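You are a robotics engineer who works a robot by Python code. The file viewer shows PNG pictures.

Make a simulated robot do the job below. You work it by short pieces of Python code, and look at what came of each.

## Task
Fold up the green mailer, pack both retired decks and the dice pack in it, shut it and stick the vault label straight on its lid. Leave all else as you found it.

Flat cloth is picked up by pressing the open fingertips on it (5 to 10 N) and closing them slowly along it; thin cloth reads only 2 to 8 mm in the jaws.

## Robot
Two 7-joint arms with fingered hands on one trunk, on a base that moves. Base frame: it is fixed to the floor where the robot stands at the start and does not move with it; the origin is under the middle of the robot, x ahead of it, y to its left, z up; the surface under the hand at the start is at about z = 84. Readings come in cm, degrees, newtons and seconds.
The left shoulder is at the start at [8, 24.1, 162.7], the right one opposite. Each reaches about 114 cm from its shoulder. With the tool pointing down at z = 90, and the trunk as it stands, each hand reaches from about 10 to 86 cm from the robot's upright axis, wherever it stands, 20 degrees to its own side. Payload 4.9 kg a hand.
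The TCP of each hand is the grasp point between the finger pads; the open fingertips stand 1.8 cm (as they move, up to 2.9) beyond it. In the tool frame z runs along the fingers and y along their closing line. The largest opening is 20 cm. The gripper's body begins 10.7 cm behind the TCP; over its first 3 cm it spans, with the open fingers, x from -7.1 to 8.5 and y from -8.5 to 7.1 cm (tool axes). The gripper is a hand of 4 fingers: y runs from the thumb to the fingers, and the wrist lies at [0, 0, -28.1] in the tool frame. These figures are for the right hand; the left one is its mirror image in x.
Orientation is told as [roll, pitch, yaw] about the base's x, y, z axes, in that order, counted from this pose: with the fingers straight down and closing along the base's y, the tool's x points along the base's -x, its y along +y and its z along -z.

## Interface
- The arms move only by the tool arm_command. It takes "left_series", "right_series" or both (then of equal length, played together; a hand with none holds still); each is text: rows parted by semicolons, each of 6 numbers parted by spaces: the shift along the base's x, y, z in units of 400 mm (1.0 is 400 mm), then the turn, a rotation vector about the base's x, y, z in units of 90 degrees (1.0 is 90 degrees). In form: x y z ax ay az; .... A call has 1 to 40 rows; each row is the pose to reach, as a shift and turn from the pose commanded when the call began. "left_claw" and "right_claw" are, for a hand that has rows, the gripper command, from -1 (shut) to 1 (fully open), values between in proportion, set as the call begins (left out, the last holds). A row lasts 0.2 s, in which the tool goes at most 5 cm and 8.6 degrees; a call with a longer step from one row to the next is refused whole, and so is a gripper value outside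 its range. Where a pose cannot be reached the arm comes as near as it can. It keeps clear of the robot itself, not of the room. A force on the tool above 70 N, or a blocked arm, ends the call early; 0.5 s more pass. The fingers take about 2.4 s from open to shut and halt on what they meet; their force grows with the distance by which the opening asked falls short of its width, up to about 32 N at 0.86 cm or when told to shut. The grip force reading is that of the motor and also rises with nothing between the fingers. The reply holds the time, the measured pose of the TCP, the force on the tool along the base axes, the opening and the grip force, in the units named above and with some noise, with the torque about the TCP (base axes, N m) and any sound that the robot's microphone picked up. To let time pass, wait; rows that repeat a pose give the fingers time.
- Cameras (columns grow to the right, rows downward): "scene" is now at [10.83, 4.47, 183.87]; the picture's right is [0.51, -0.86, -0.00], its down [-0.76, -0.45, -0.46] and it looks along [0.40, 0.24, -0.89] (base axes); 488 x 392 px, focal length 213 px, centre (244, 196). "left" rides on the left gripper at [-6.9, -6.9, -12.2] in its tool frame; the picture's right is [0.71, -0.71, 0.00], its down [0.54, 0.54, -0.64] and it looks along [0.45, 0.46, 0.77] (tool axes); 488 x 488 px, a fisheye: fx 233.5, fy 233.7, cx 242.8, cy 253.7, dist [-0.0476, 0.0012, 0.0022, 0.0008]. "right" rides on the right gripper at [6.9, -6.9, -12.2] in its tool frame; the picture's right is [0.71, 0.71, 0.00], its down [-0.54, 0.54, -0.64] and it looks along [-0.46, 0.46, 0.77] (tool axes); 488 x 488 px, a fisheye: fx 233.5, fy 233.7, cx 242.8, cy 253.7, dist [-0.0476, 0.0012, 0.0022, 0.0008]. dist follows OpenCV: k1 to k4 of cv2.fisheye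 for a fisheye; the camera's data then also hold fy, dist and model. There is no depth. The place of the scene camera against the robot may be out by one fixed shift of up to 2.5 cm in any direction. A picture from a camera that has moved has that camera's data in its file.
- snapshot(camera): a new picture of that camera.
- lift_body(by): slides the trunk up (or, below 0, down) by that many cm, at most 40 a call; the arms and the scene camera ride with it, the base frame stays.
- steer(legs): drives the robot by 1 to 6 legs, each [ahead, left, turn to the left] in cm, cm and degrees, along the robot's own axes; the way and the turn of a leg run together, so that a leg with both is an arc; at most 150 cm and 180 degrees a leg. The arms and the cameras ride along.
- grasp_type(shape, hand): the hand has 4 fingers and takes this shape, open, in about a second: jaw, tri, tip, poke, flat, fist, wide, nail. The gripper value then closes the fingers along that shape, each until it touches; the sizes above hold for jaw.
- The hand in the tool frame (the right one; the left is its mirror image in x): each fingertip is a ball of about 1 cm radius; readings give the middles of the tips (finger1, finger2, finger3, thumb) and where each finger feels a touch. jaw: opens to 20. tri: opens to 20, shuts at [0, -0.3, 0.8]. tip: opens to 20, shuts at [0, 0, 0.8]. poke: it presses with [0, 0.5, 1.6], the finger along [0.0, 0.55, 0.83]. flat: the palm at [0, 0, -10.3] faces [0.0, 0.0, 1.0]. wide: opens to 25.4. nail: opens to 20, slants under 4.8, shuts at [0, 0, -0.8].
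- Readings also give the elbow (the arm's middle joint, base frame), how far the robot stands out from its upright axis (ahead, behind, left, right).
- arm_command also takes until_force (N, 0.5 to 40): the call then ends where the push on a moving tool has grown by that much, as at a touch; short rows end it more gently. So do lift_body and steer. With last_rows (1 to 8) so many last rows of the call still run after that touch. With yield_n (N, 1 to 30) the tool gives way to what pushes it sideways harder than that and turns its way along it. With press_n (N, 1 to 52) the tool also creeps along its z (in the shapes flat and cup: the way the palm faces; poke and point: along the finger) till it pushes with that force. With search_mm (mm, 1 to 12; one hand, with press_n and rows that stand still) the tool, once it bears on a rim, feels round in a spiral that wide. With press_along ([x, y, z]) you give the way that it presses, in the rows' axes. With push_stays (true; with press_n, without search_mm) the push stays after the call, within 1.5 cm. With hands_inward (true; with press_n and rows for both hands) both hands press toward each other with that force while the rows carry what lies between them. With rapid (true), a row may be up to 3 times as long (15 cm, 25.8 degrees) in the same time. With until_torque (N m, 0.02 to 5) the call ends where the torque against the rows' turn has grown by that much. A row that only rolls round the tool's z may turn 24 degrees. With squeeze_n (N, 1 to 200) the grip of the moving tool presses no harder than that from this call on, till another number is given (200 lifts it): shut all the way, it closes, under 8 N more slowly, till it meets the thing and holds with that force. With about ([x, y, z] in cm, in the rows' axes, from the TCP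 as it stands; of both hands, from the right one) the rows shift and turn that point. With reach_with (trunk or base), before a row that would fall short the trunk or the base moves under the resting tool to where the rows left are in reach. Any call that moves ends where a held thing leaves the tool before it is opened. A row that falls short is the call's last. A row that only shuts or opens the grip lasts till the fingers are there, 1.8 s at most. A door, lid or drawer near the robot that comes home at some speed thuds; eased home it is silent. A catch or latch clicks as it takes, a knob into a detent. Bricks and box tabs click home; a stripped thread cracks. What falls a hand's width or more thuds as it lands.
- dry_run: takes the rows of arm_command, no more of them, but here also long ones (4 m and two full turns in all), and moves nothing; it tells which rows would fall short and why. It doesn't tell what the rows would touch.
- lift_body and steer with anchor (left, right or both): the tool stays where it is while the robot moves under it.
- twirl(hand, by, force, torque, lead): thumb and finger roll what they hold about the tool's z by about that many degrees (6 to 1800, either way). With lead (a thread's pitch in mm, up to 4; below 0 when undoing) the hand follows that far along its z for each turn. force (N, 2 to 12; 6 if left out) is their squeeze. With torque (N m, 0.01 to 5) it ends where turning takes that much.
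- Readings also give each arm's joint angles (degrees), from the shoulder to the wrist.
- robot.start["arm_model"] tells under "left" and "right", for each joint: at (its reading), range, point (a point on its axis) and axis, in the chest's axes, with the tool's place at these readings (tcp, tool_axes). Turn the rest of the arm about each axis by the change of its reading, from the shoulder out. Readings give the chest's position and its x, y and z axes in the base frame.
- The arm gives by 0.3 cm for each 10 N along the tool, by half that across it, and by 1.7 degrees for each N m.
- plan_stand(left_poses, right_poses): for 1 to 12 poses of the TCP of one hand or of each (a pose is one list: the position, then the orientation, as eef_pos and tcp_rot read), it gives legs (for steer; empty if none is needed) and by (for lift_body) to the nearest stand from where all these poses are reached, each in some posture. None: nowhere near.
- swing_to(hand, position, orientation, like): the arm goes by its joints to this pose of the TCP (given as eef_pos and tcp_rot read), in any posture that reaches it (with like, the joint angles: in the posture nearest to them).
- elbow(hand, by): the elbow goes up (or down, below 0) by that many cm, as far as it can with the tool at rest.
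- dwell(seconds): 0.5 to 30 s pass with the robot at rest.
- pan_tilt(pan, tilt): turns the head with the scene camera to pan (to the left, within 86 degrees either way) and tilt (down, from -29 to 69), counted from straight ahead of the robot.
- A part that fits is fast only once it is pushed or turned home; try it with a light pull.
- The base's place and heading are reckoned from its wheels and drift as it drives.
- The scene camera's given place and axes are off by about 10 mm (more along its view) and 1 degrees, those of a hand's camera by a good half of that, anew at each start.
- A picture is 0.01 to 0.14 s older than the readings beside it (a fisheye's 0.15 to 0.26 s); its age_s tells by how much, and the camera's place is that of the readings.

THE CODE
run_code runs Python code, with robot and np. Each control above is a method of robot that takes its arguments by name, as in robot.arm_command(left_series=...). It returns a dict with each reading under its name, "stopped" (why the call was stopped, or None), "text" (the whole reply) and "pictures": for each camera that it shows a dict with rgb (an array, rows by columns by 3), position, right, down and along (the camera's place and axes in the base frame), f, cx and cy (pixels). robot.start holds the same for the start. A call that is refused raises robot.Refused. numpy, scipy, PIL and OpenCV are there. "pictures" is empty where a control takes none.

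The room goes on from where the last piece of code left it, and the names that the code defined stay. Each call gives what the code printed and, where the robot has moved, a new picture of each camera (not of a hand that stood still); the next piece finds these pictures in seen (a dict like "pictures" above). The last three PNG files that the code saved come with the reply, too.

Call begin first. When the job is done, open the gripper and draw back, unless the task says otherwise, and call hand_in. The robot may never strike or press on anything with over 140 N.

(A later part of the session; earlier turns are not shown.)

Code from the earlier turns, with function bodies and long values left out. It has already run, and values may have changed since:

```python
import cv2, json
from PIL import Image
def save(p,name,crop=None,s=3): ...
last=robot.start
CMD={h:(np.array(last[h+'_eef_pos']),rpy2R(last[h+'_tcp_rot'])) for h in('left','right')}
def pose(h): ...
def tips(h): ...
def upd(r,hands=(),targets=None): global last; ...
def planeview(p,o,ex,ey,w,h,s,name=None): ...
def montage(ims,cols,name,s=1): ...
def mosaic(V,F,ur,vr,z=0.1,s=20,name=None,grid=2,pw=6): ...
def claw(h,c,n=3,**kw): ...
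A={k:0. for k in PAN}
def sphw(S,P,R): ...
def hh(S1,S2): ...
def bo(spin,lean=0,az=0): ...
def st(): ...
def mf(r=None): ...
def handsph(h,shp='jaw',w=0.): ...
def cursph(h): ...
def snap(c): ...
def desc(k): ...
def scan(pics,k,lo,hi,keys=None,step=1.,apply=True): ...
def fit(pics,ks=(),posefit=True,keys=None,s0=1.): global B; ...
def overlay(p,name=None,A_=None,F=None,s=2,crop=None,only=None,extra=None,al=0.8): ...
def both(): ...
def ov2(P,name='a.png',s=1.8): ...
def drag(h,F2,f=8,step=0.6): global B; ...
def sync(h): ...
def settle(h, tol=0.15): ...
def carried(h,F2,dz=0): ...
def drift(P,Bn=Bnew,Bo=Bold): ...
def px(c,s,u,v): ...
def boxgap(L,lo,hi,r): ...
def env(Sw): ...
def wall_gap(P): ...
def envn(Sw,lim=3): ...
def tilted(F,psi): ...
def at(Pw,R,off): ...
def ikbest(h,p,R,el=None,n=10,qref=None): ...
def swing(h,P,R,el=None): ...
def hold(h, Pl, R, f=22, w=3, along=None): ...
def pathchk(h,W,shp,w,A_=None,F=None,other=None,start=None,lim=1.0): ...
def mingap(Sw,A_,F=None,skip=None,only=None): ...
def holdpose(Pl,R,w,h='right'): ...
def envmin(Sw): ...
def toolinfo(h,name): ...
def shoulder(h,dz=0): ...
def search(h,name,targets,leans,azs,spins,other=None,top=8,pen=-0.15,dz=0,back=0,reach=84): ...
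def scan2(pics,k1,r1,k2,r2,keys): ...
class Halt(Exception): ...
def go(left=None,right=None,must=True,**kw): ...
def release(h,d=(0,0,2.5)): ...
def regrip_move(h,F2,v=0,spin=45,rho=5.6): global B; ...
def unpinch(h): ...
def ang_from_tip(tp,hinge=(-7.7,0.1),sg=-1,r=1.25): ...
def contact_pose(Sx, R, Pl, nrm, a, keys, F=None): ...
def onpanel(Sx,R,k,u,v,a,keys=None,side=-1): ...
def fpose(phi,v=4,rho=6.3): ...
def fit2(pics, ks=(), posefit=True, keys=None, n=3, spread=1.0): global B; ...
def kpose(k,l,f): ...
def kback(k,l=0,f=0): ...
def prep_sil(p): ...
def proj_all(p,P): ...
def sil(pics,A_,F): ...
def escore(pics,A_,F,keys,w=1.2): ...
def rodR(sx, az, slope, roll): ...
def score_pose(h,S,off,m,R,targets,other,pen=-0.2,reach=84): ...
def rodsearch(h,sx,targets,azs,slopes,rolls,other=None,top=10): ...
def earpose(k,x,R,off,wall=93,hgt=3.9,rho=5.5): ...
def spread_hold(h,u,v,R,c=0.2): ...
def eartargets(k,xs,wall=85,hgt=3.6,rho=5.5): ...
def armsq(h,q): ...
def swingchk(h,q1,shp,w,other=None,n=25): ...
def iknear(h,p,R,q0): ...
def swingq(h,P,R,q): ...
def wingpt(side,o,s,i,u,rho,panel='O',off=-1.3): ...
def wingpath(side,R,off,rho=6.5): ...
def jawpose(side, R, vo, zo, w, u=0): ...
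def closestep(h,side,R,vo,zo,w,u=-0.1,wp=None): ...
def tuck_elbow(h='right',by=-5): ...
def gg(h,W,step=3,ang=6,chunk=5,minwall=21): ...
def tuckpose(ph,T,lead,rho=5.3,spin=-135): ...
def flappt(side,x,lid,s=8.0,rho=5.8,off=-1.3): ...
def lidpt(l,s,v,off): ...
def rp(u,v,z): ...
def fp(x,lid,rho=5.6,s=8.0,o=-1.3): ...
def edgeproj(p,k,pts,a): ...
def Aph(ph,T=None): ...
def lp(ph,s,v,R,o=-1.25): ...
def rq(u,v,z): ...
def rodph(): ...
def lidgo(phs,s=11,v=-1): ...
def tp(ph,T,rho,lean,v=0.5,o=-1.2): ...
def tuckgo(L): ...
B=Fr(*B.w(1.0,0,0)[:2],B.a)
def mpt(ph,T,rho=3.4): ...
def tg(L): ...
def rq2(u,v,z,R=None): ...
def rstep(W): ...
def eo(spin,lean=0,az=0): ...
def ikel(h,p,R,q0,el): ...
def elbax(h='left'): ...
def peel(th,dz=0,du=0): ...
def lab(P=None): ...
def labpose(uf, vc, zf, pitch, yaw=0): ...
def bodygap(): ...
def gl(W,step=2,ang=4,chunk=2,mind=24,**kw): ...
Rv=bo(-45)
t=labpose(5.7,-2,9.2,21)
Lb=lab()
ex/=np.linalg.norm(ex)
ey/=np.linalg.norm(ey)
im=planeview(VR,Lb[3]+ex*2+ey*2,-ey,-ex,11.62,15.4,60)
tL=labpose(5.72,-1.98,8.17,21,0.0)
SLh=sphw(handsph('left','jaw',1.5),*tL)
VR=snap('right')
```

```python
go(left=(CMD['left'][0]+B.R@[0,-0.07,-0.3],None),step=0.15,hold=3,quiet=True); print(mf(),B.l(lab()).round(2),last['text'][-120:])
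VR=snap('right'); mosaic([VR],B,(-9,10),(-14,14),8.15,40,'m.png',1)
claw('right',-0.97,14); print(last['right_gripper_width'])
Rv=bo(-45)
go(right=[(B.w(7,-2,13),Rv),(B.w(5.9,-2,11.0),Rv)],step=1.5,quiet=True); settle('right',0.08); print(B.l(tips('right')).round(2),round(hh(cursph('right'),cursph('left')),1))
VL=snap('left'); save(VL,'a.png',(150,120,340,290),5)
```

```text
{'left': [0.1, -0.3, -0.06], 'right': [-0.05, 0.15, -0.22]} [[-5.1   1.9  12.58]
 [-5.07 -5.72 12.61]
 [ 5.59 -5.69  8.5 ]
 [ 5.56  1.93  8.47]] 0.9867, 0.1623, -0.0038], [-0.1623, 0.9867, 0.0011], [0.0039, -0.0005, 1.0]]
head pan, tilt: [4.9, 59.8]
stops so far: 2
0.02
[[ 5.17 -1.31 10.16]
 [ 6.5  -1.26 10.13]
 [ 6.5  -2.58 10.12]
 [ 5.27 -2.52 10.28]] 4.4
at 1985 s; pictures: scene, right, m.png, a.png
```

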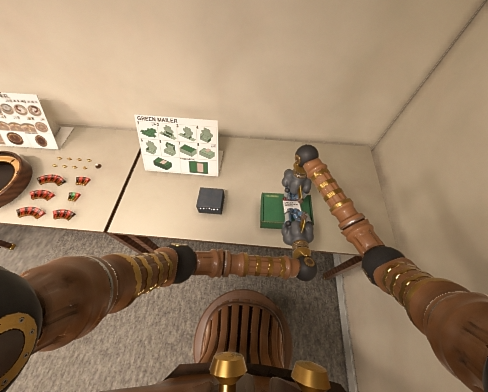

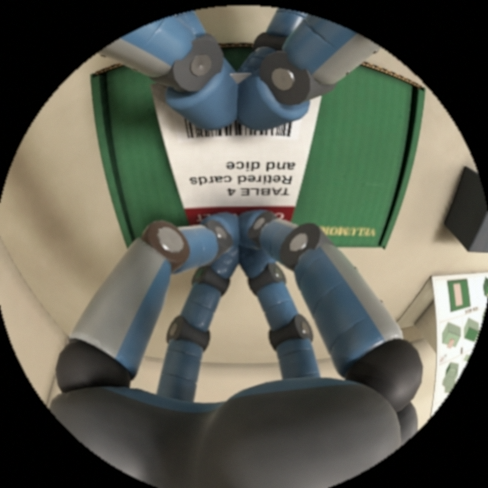

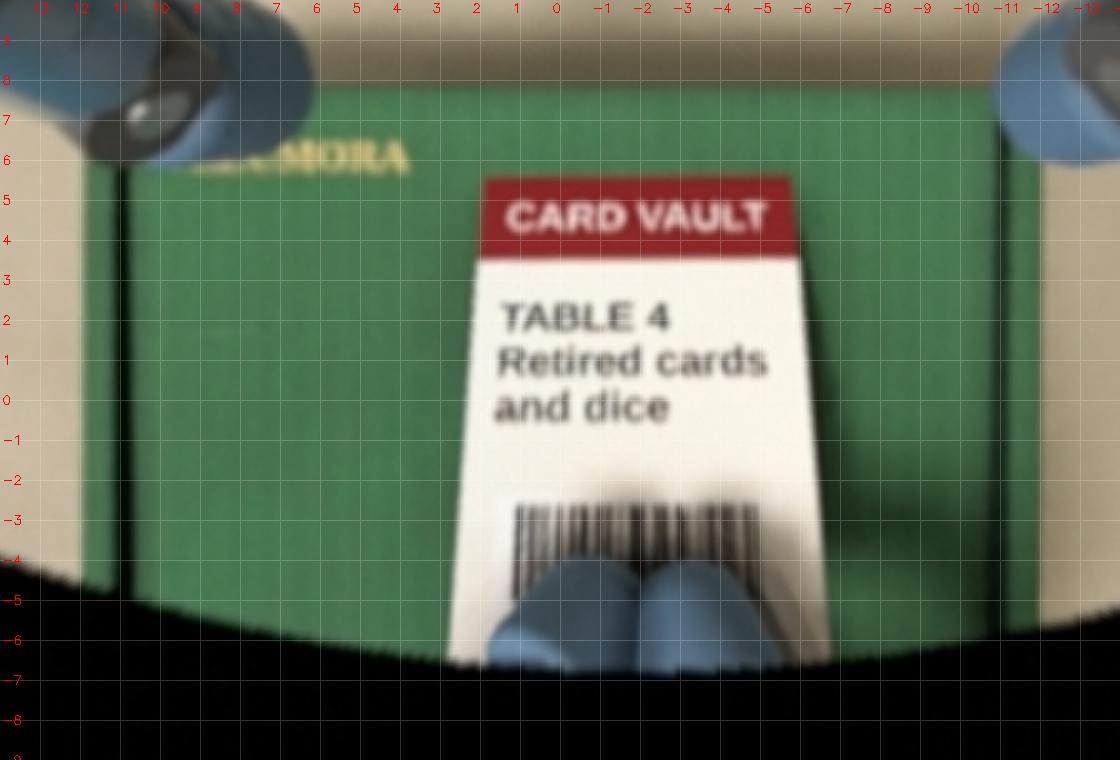

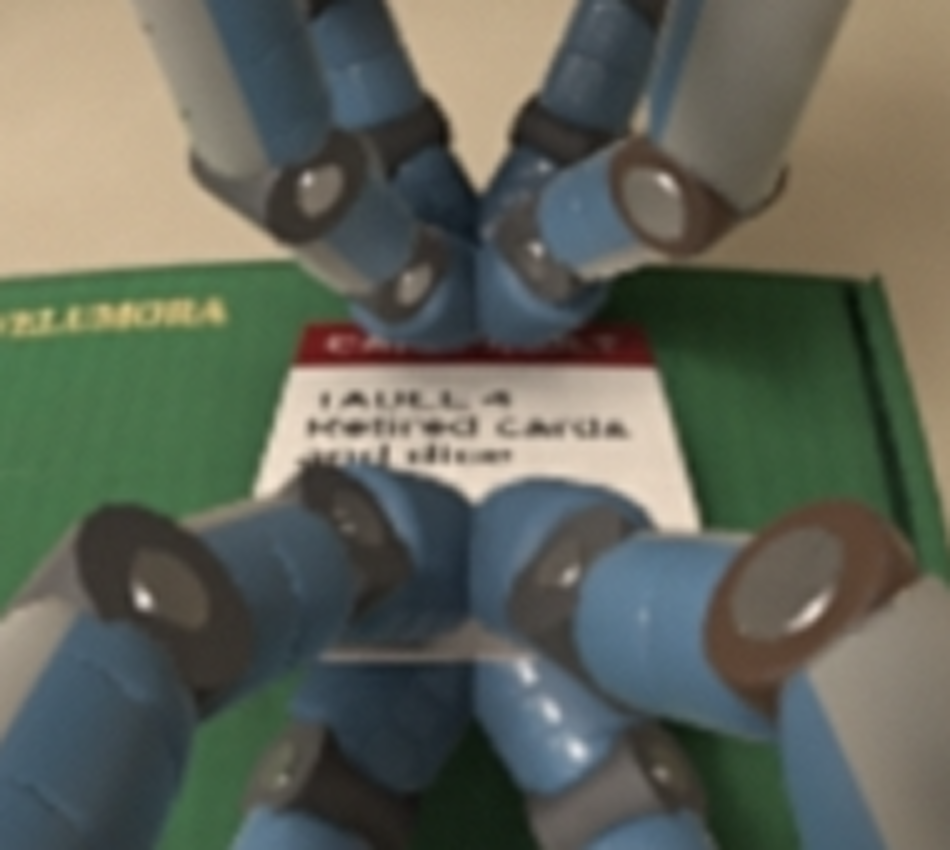

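```python
go(right=(B.w(5.9,-2,10.6),Rv),step=0.3,hold=2,quiet=True); print(mf())
go(right=(None,None),hold=10,press_n=2,press_along=[0,0,-1],push_stays=True,quiet=True); print(mf(),B.l(tips('right')).round(2))
VR=snap('right'); im1=mosaic([VR],B,(-9,10),(-10,8),8.15,30,None,1)
r=claw('left',-0.86,8); print(mf(),last['left_gripper_width'],B.l(tips('left')).round(2))
VR=snap('right'); im2=mosaic([VR],B,(-9,10),(-10,8),8.15,30,None,1); montage([im1,im2],2,'m.png')
VL=snap('left'); save(VL,'a.png',(150,120,340,290),5)
```

```text
{'left': [0.33, 0.08, -0.1], 'right': [0.49, -0.42, 3.1]}
{'left': [-0.21, -0.26, 0.11], 'right': [0.56, -0.11, 1.99]} [[ 5.22 -1.44  9.87]
 [ 6.55 -1.38  9.84]
 [ 6.55 -2.7   9.83]
 [ 5.32 -2.64  9.99]]
{'left': [-0.05, -0.03, -0.02], 'right': [0.94, 0.09, 2.19]} 1.34 [[-3.63 -0.76 13.26]
 [-4.52 -0.74 11.22]
 [-4.52 -3.04 11.23]
 [-3.55 -3.07 13.24]]
at 1991 s; pictures: scene, right, left, m.png, a.png
```

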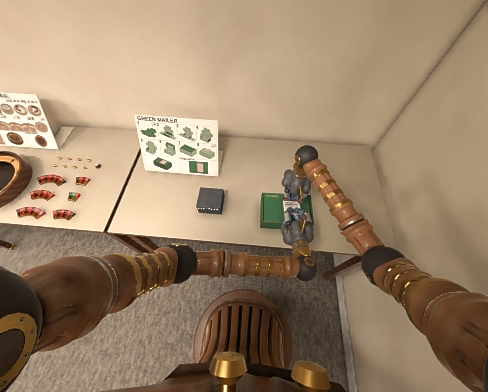

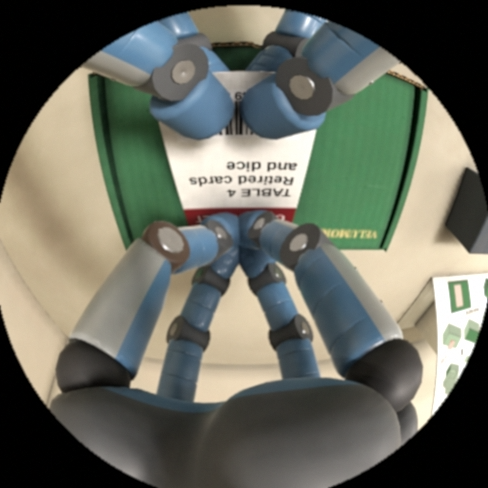

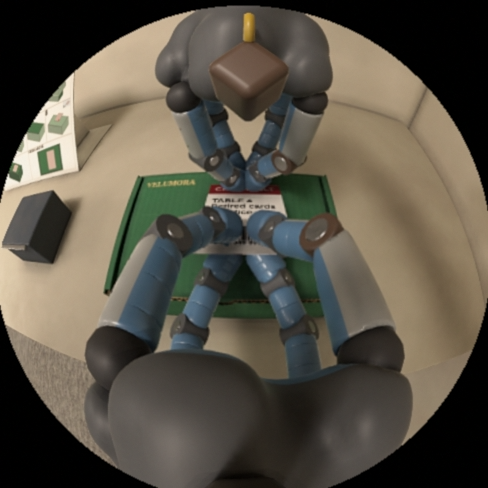

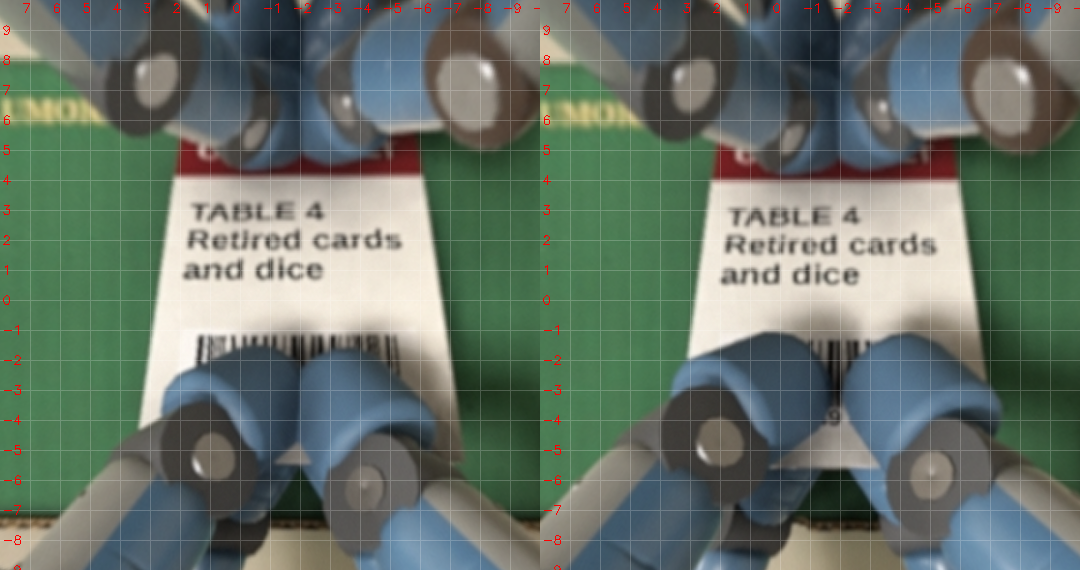

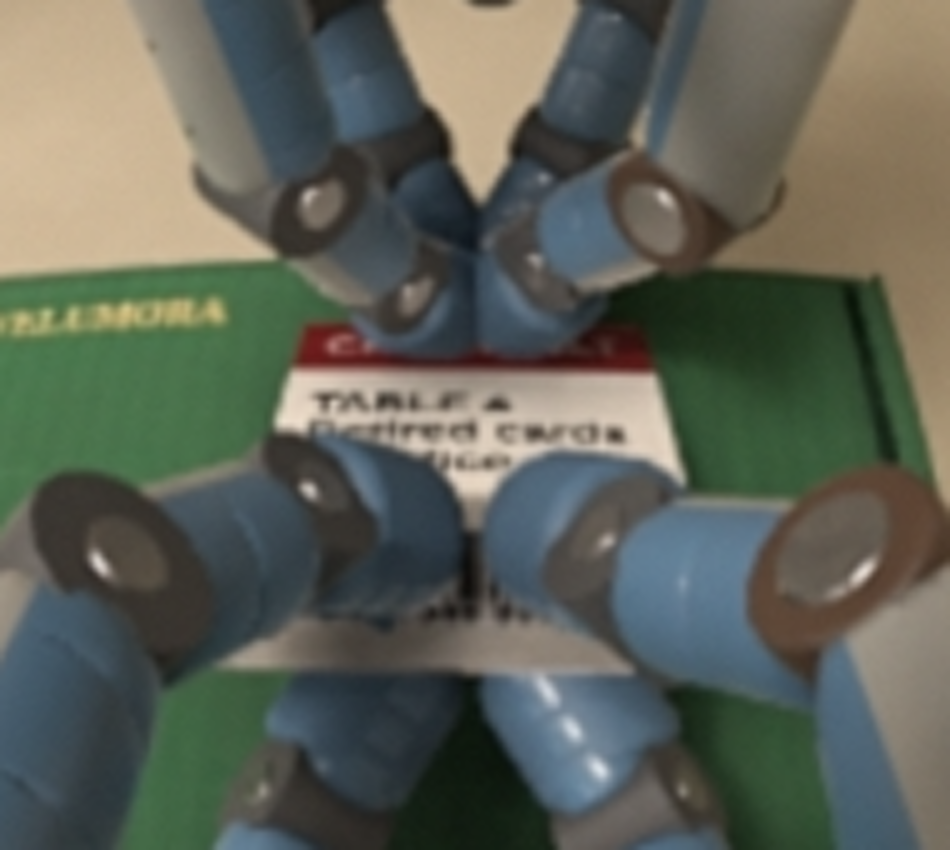

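```python
c0=CMD['left']
W=[(c0[0]+B.R@[a,0,b],None) for a,b in[(-0.3,-0.5),(-1.0,-0.9),(-1.8,-1.2),(-2.6,-1.45),(-3.4,-1.5),(-4.5,-1.3)]]
pathchk('left',W,'jaw',1.4,lim=2)
ims=[]
for w in W:
    go(left=w,step=0.2,hold=2,quiet=True,must=False); f=mf(); print(f,B.l(tips('left'))[1].round(2),B.l(tips('right'))[:,2].round(2))
    ims.append(mosaic([snap('right')],B,(-9,10),(-10,8),8.15,24,None,1))
    if f['left'] is not None and np.linalg.norm(f['left'])>3: break
montage(ims,3,'m.png')
```

```text
{'F': (-0.18, 2.5, 3), 'lid': (-0.01, 2.7, 3), 'T': (-0.01, 2.7, 3)}
{'left': [0.48, 0.18, -0.3], 'right': [0.1, -0.12, 1.71]} [-4.79 -0.86 10.57] [9.77 9.74 9.73 9.89]
{'left': [0.04, 0.02, -0.18], 'right': [0.18, 0.26, 1.74]} [-5.54 -0.83 10.13] [9.75 9.72 9.71 9.87]
{'left': [0.08, -0.08, 0.07], 'right': [0.14, 0.23, 2.3]} [-6.2  -0.9   9.98] [9.72 9.62 9.68 9.84]
{'left': [0.33, 0.31, -0.02], 'right': [-0.06, -0.15, 0.75]} [-7.11 -0.58  9.55] [9.5  9.54 9.46 9.62]
{'left': [0.21, -0.14, 0.05], 'right': [-0.22, 0.24, 2.17]} [-7.73 -0.62  9.55] [9.5  9.54 9.46 9.62]
{'left': [0.03, -0.4, -0.01], 'right': [0.3, 0.07, 2.18]} [-8.85 -0.71  9.83] [9.5  9.54 9.46 9.62]
at 2000 s; pictures: scene, left, m.png
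```

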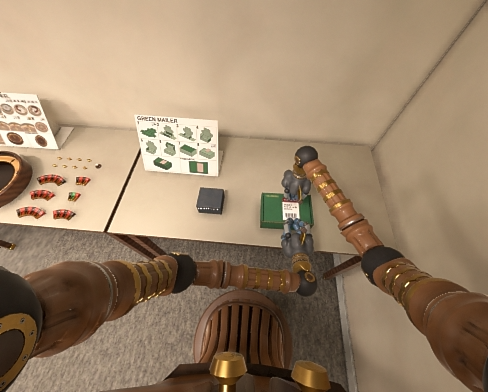

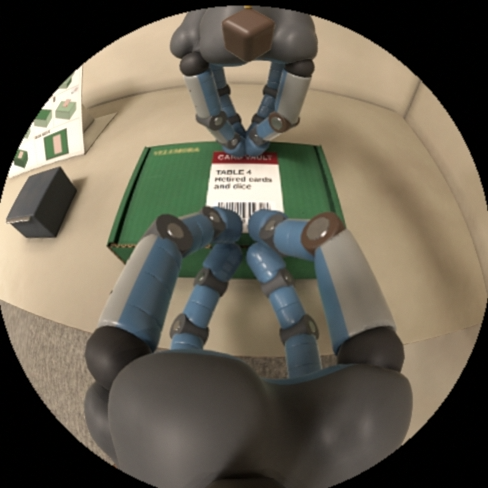

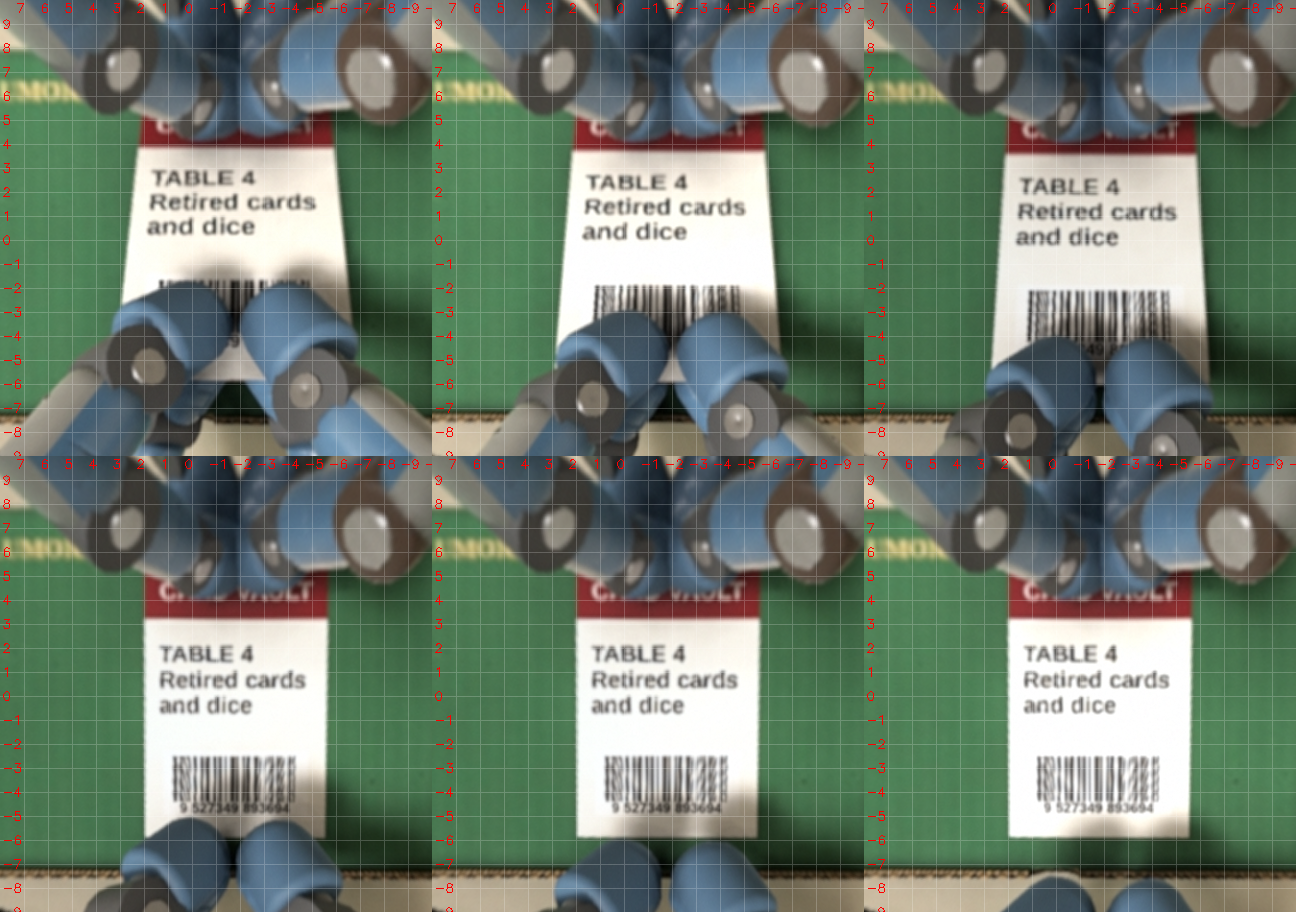

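```python
gl([(c0[0]+B.R@[-6,0,3],None),(B.w(-9,16,21),None)],step=2,mind=22)
go(right=(None,None),hold=8,press_n=8,press_along=[0,0,-1],quiet=True); print(mf())
def lift(dz=1.0):
    sync('right'); p=pose('right')[0]; go(right=(p+[0,0,dz],Rv),step=0.5,quiet=True,must=False); CMD['right']=pose('right')
def dab(u,v,f=9,n=9):
    go(right=(B.w(u,v,11.0),Rv),step=1.5,hold=1,quiet=True)
    go(right=(B.w(u,v,10.5),Rv),step=0.5,quiet=True)
    r=go(right=(None,None),hold=n,press_n=f,press_along=[0,0,-1],quiet=True); print((u,v),mf()['right'],B.l(tips('right')).mean(0).round(2),round(float(wall_gap(last['right_elbow']))),last['right_joint angles'][5]); lift()
    if wall_gap(last['right_elbow'])<21: raise Halt('elbow')
lift()
for u in(3.6,1.7,-0.1): dab(u,-1.85)
VR=snap('right'); mosaic([VR],B,(-9,10),(-14,14),8.15,40,'m.png',1)
```

```text
q [42.7, 39.2, -139.7, 111.9, -40.0, -97.3, -121.4] elbow rel [29. 39.] 23.3
{'left': [-0.27, 0.12, 0.17], 'right': [-1.0, 0.11, 7.3]}
(3.6, -1.85) [-1.09, 0.34, 7.71] [ 3.93 -2.01  9.63] 34 -94.0
(1.7, -1.85) [-1.22, -0.37, 7.6] [ 1.87 -1.78  9.33] 35 -95.5
(-0.1, -1.85) [-0.55, -0.01, 7.86] [ 0.06 -1.76  9.4 ] 36 -96.7
at 2025 s; pictures: scene, right, left, m.png
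```

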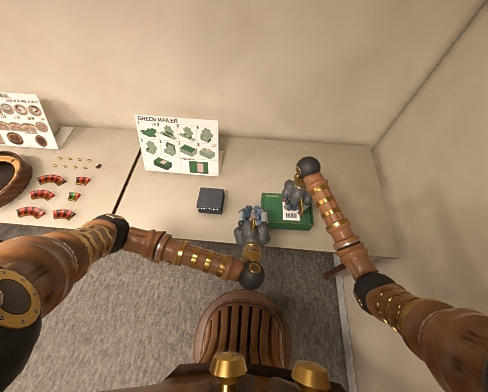

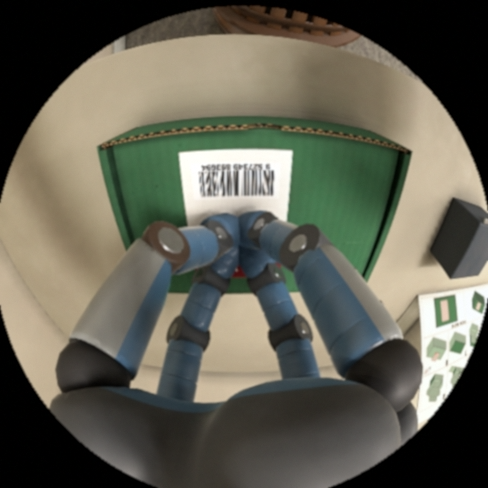

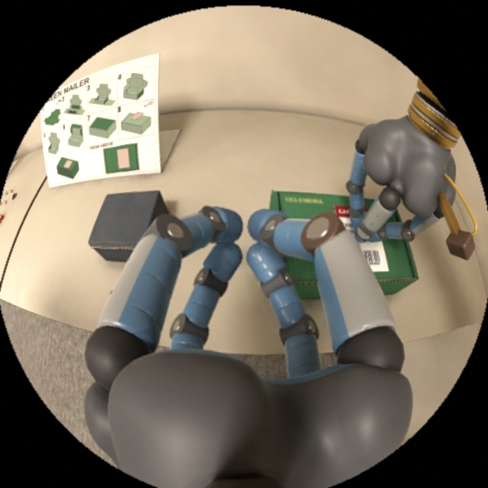

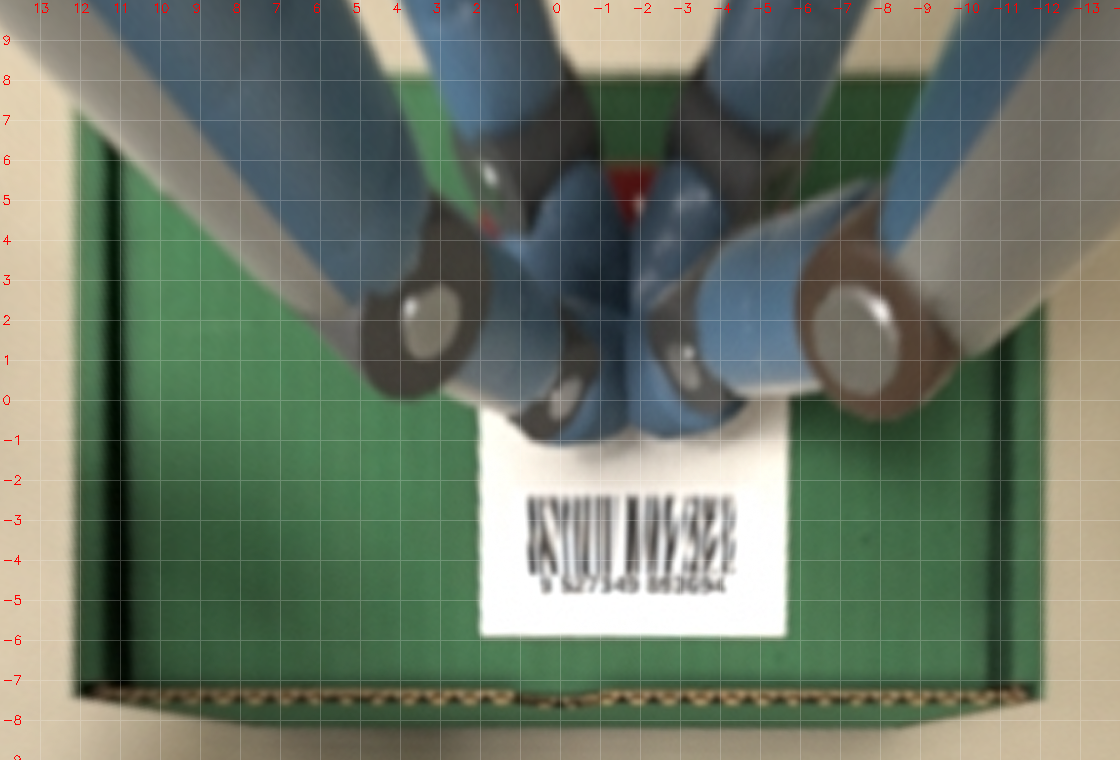

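```python
gl([(B.w(2,24,24),bo(45,55,0))],step=2,mind=22)
print(round(hh(cursph('right'),cursph('left')),1))
for u,v in[(-2.1,-1.85),(-4.3,-1.85),(-4.4,0.5),(-1.6,0.5),(1.3,0.5),(4.1,0.5),(4.1,-4.2),(1.3,-4.2),(-1.6,-4.2),(-4.4,-4.2),(-0.1,-1.85)]: dab(u,v,10,8)
go(right=(B.w(2,-1,16),Rv),step=2,quiet=True); claw('right',0.9,14); settle('right')
VR=snap('right'); mosaic([VR],B,(-9,10),(-14,14),8.15,40,'m.png',1)
```

```text
q [51.1, 52.3, -130.3, 118.6, -18.0, -83.5, -128.4] elbow rel [32. 48.] 37.7
15.1
(-2.1, -1.85) [-0.07, 0.26, 8.25] [-1.91 -1.64  9.34] 37 -98.2
(-4.3, -1.85) [-0.85, -0.05, 8.44] [-4.48 -1.8   9.22] 40 -99.7
(-4.4, 0.5) [0.47, 0.19, 7.92] [-4.3   0.33  9.34] 40 -99.5
(-1.6, 0.5) [-0.23, 1.18, 8.16] [-1.65  0.31  9.25] 37 -97.8
(1.3, 0.5) [-1.94, 0.12, 8.64] [1.05 0.47 9.49] 36 -96.3
(4.1, 0.5) [-1.37, -0.17, 8.94] [4.38 0.54 9.42] 36 -94.3
(4.1, -4.2) [-0.69, -0.57, 8.63] [ 4.33 -4.2   9.57] 35 -94.7
(1.3, -4.2) [-1.12, 0.06, 8.88] [ 1.48 -4.12  9.44] 36 -96.4
(-1.6, -4.2) [-1.87, -0.63, 9.48] [-1.43 -4.48  9.33] 38 -98.7
(-4.4, -4.2) [-0.06, 0.78, 7.75] [-4.2  -4.18  9.32] 41 -100.3
(-0.1, -1.85) [-0.81, -0.25, 8.39] [-0.12 -1.77  9.41] 38 -97.7
at 2087 s; pictures: scene, right, left, m.png
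```

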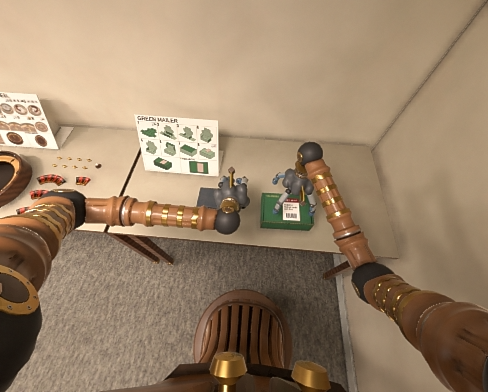

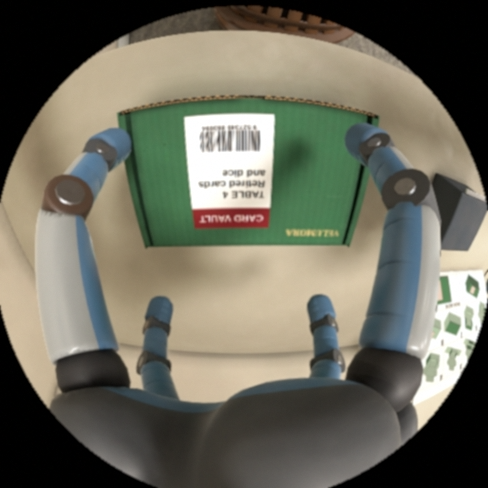

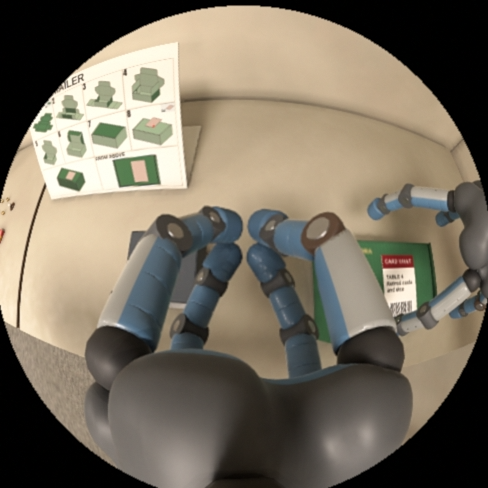

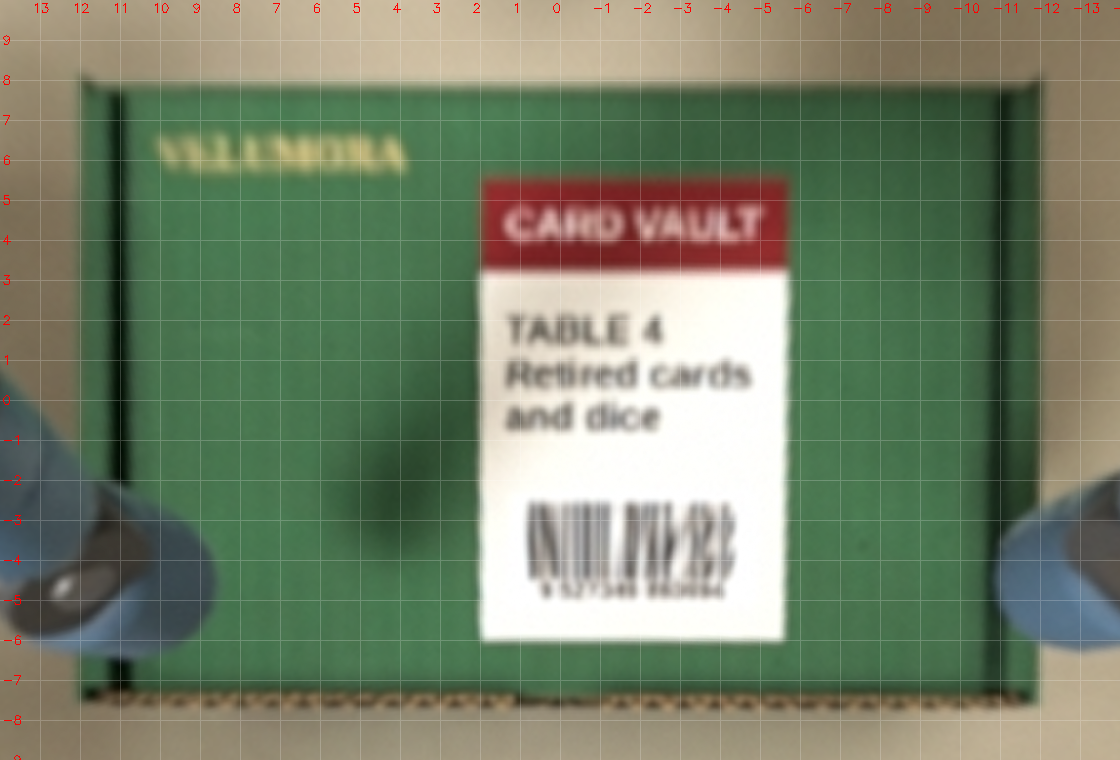

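```python
claw('right',-0.97,14)
go(right=(B.w(-2,-1.85,11),Rv),step=1.5,hold=1,quiet=True); go(right=(B.w(-2,-1.85,10.5),Rv),step=0.5,quiet=True)
go(right=(None,None),hold=6,press_n=2,press_along=[0,0,-1],quiet=True); print(mf()['right'],B.l(tips('right')).mean(0).round(2))
for i in range(2):
    go(right=(CMD['right'][0]+B.R@[0.35,0,0],None),step=0.1,hold=2,press_n=2,press_along=[0,0,-1],quiet=True); print((B.R.T@mf()['right']).round(2),B.l(tips('right')).mean(0).round(2))
lift()
go(right=(B.w(2,-1,16),Rv),step=2,quiet=True); claw('right',0.9,14); settle('right')
VR=snap('right'); mosaic([VR],B,(-9,10),(-14,14),8.15,40,'m.png',1)
```

```text
[-0.36, -0.22, 1.05] [-1.94 -1.76  9.4 ]
[-0.67 -0.03  2.93] [-1.67 -1.89  9.36]
[-1.08  0.21  2.37] [-1.31 -1.75  9.3 ]
at 2109 s; pictures: scene, m.png
```

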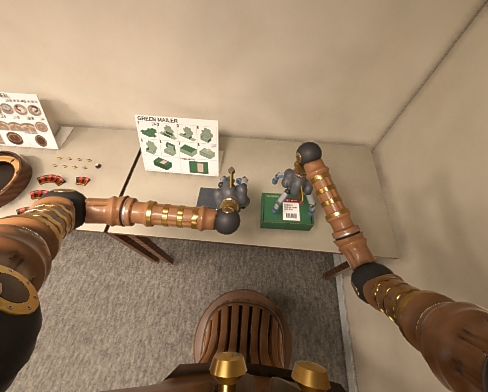

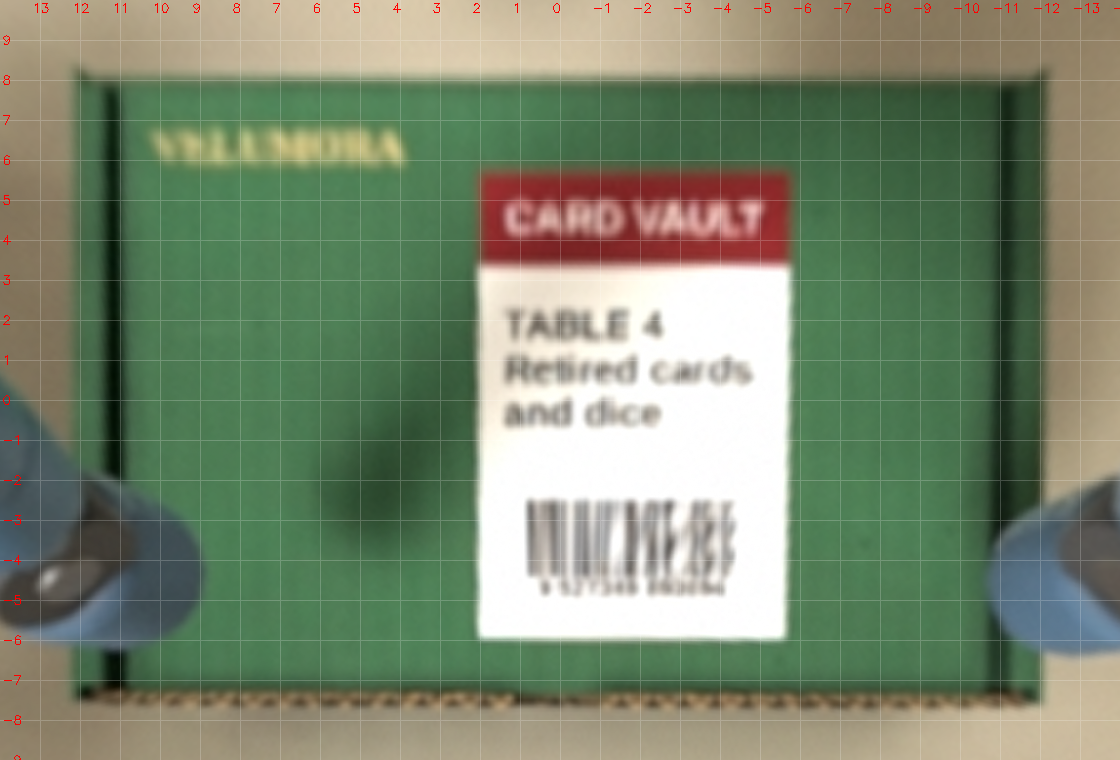

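```python
gg('right',[(B.w(6,-4,24),Rv),(B.w(8,-20,27),bo(-45,10,0))],step=2.5); claw('right',1,4)
gl([(B.w(3,30,33),bo(45,50,0))],step=2,mind=22); claw('left',1,12,squeeze_n=200)
r=robot.dwell(seconds=10); upd(r); st(); print(mf(),env(cursph('right')),env(cursph('left')))
S_end=snap('scene'); p0=robot.start['pictures']['scene']
montage([cv2.resize(p0['rgb'],None,fx=1.7,fy=1.7,interpolation=cv2.INTER_CUBIC),cv2.resize(S_end['rgb'],None,fx=1.7,fy=1.7,interpolation=cv2.INTER_CUBIC)],2,'a.png')
save(S_end,'s.png',(240,165,335,250),9)
P=both(); ov2(P,'b.png',1.6)
```

```text
q [58.1, 62.1, -123.8, 131.3, -3.1, -84.0, -135.2] elbow rel [31. 55.] 41.5
left B [ 2.77 30.22 32.82] q [58.1, 62.0, -123.9, 131.3, -3.2, -84.1, -135.1] elbow [16.09, 75.05, 140.42] wall 123.7
right B [  8.35 -19.88  27.  ] q [53.8, 28.5, -57.2, 100.5, 24.8, -104.4, -36.1] elbow [25.13, -20.58, 125.07] wall 27.9
{'left': [0.03, 0.07, -0.06], 'right': [-0.04, -0.02, 0.0]} {'table': (23.6, 32.9), 'disp': (45.8, 2.9), 'rwall': (24.6, 32.5), 'bwall': (34.4, 22.9), 'card': (47.7, 12.9)} {'table': (25.2, 12.9), 'disp': (17.4, 12.9), 'rwall': (74.5, 2.5), 'bwall': (43.6, 32.9), 'card': (21.9, 22.9)}
at 2133 s; pictures: scene, right, left, a.png, s.png, b.png
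```

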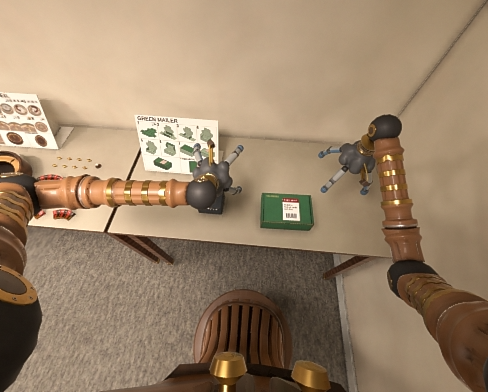

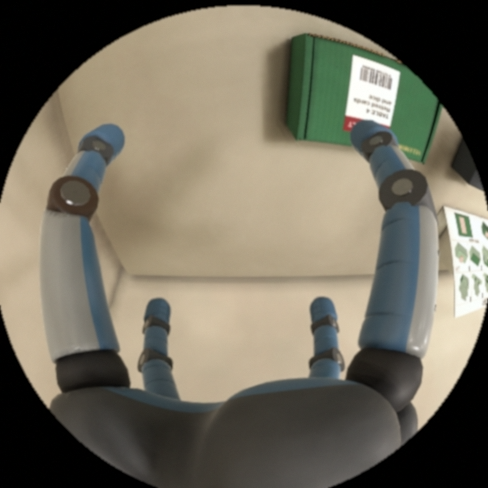

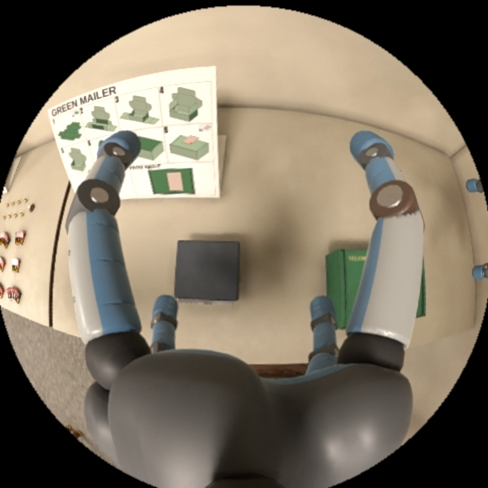

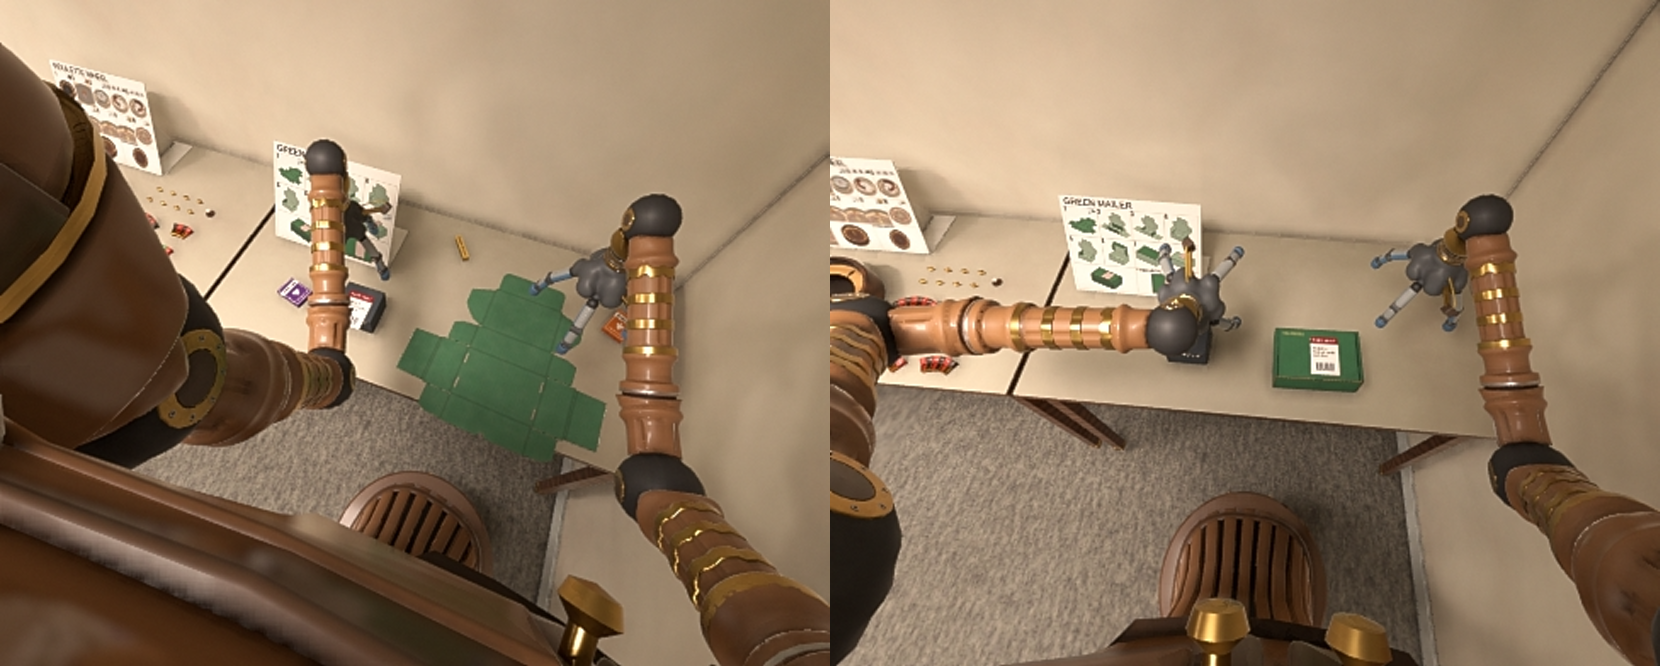

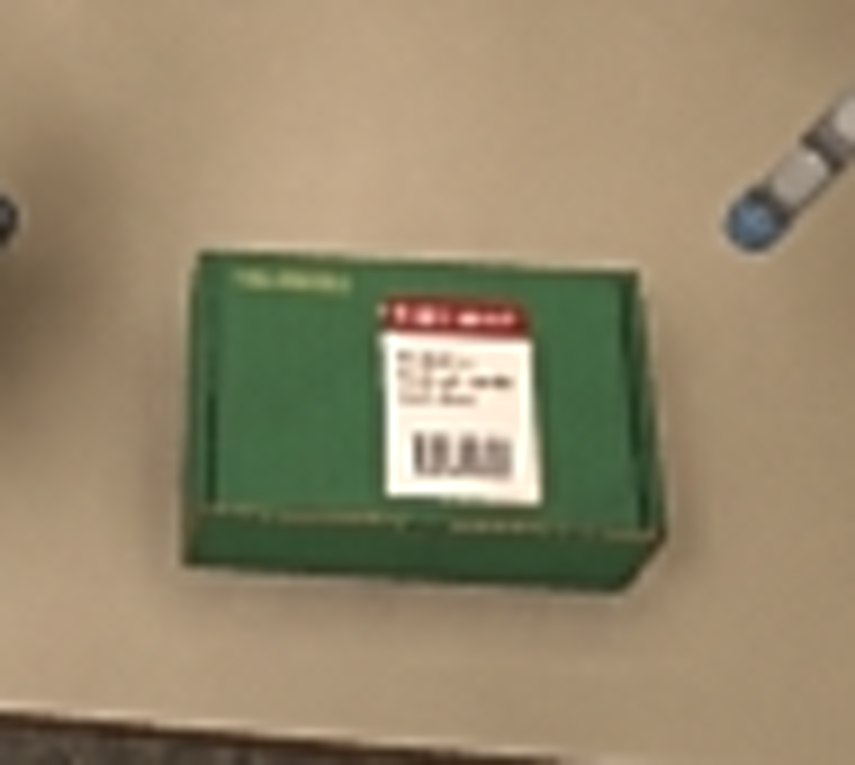

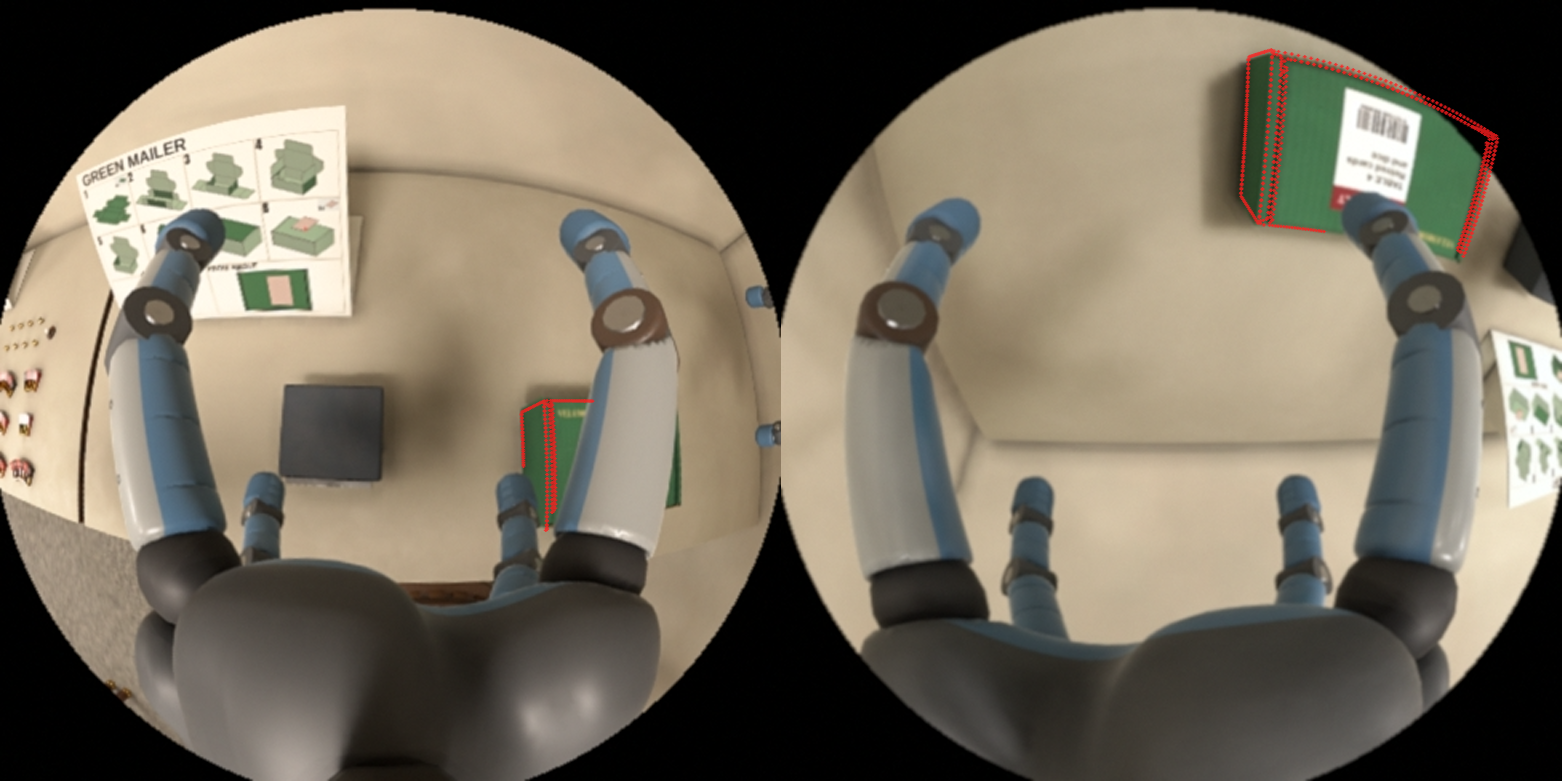

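Request:
hand_in()

```text
Handed in.
```

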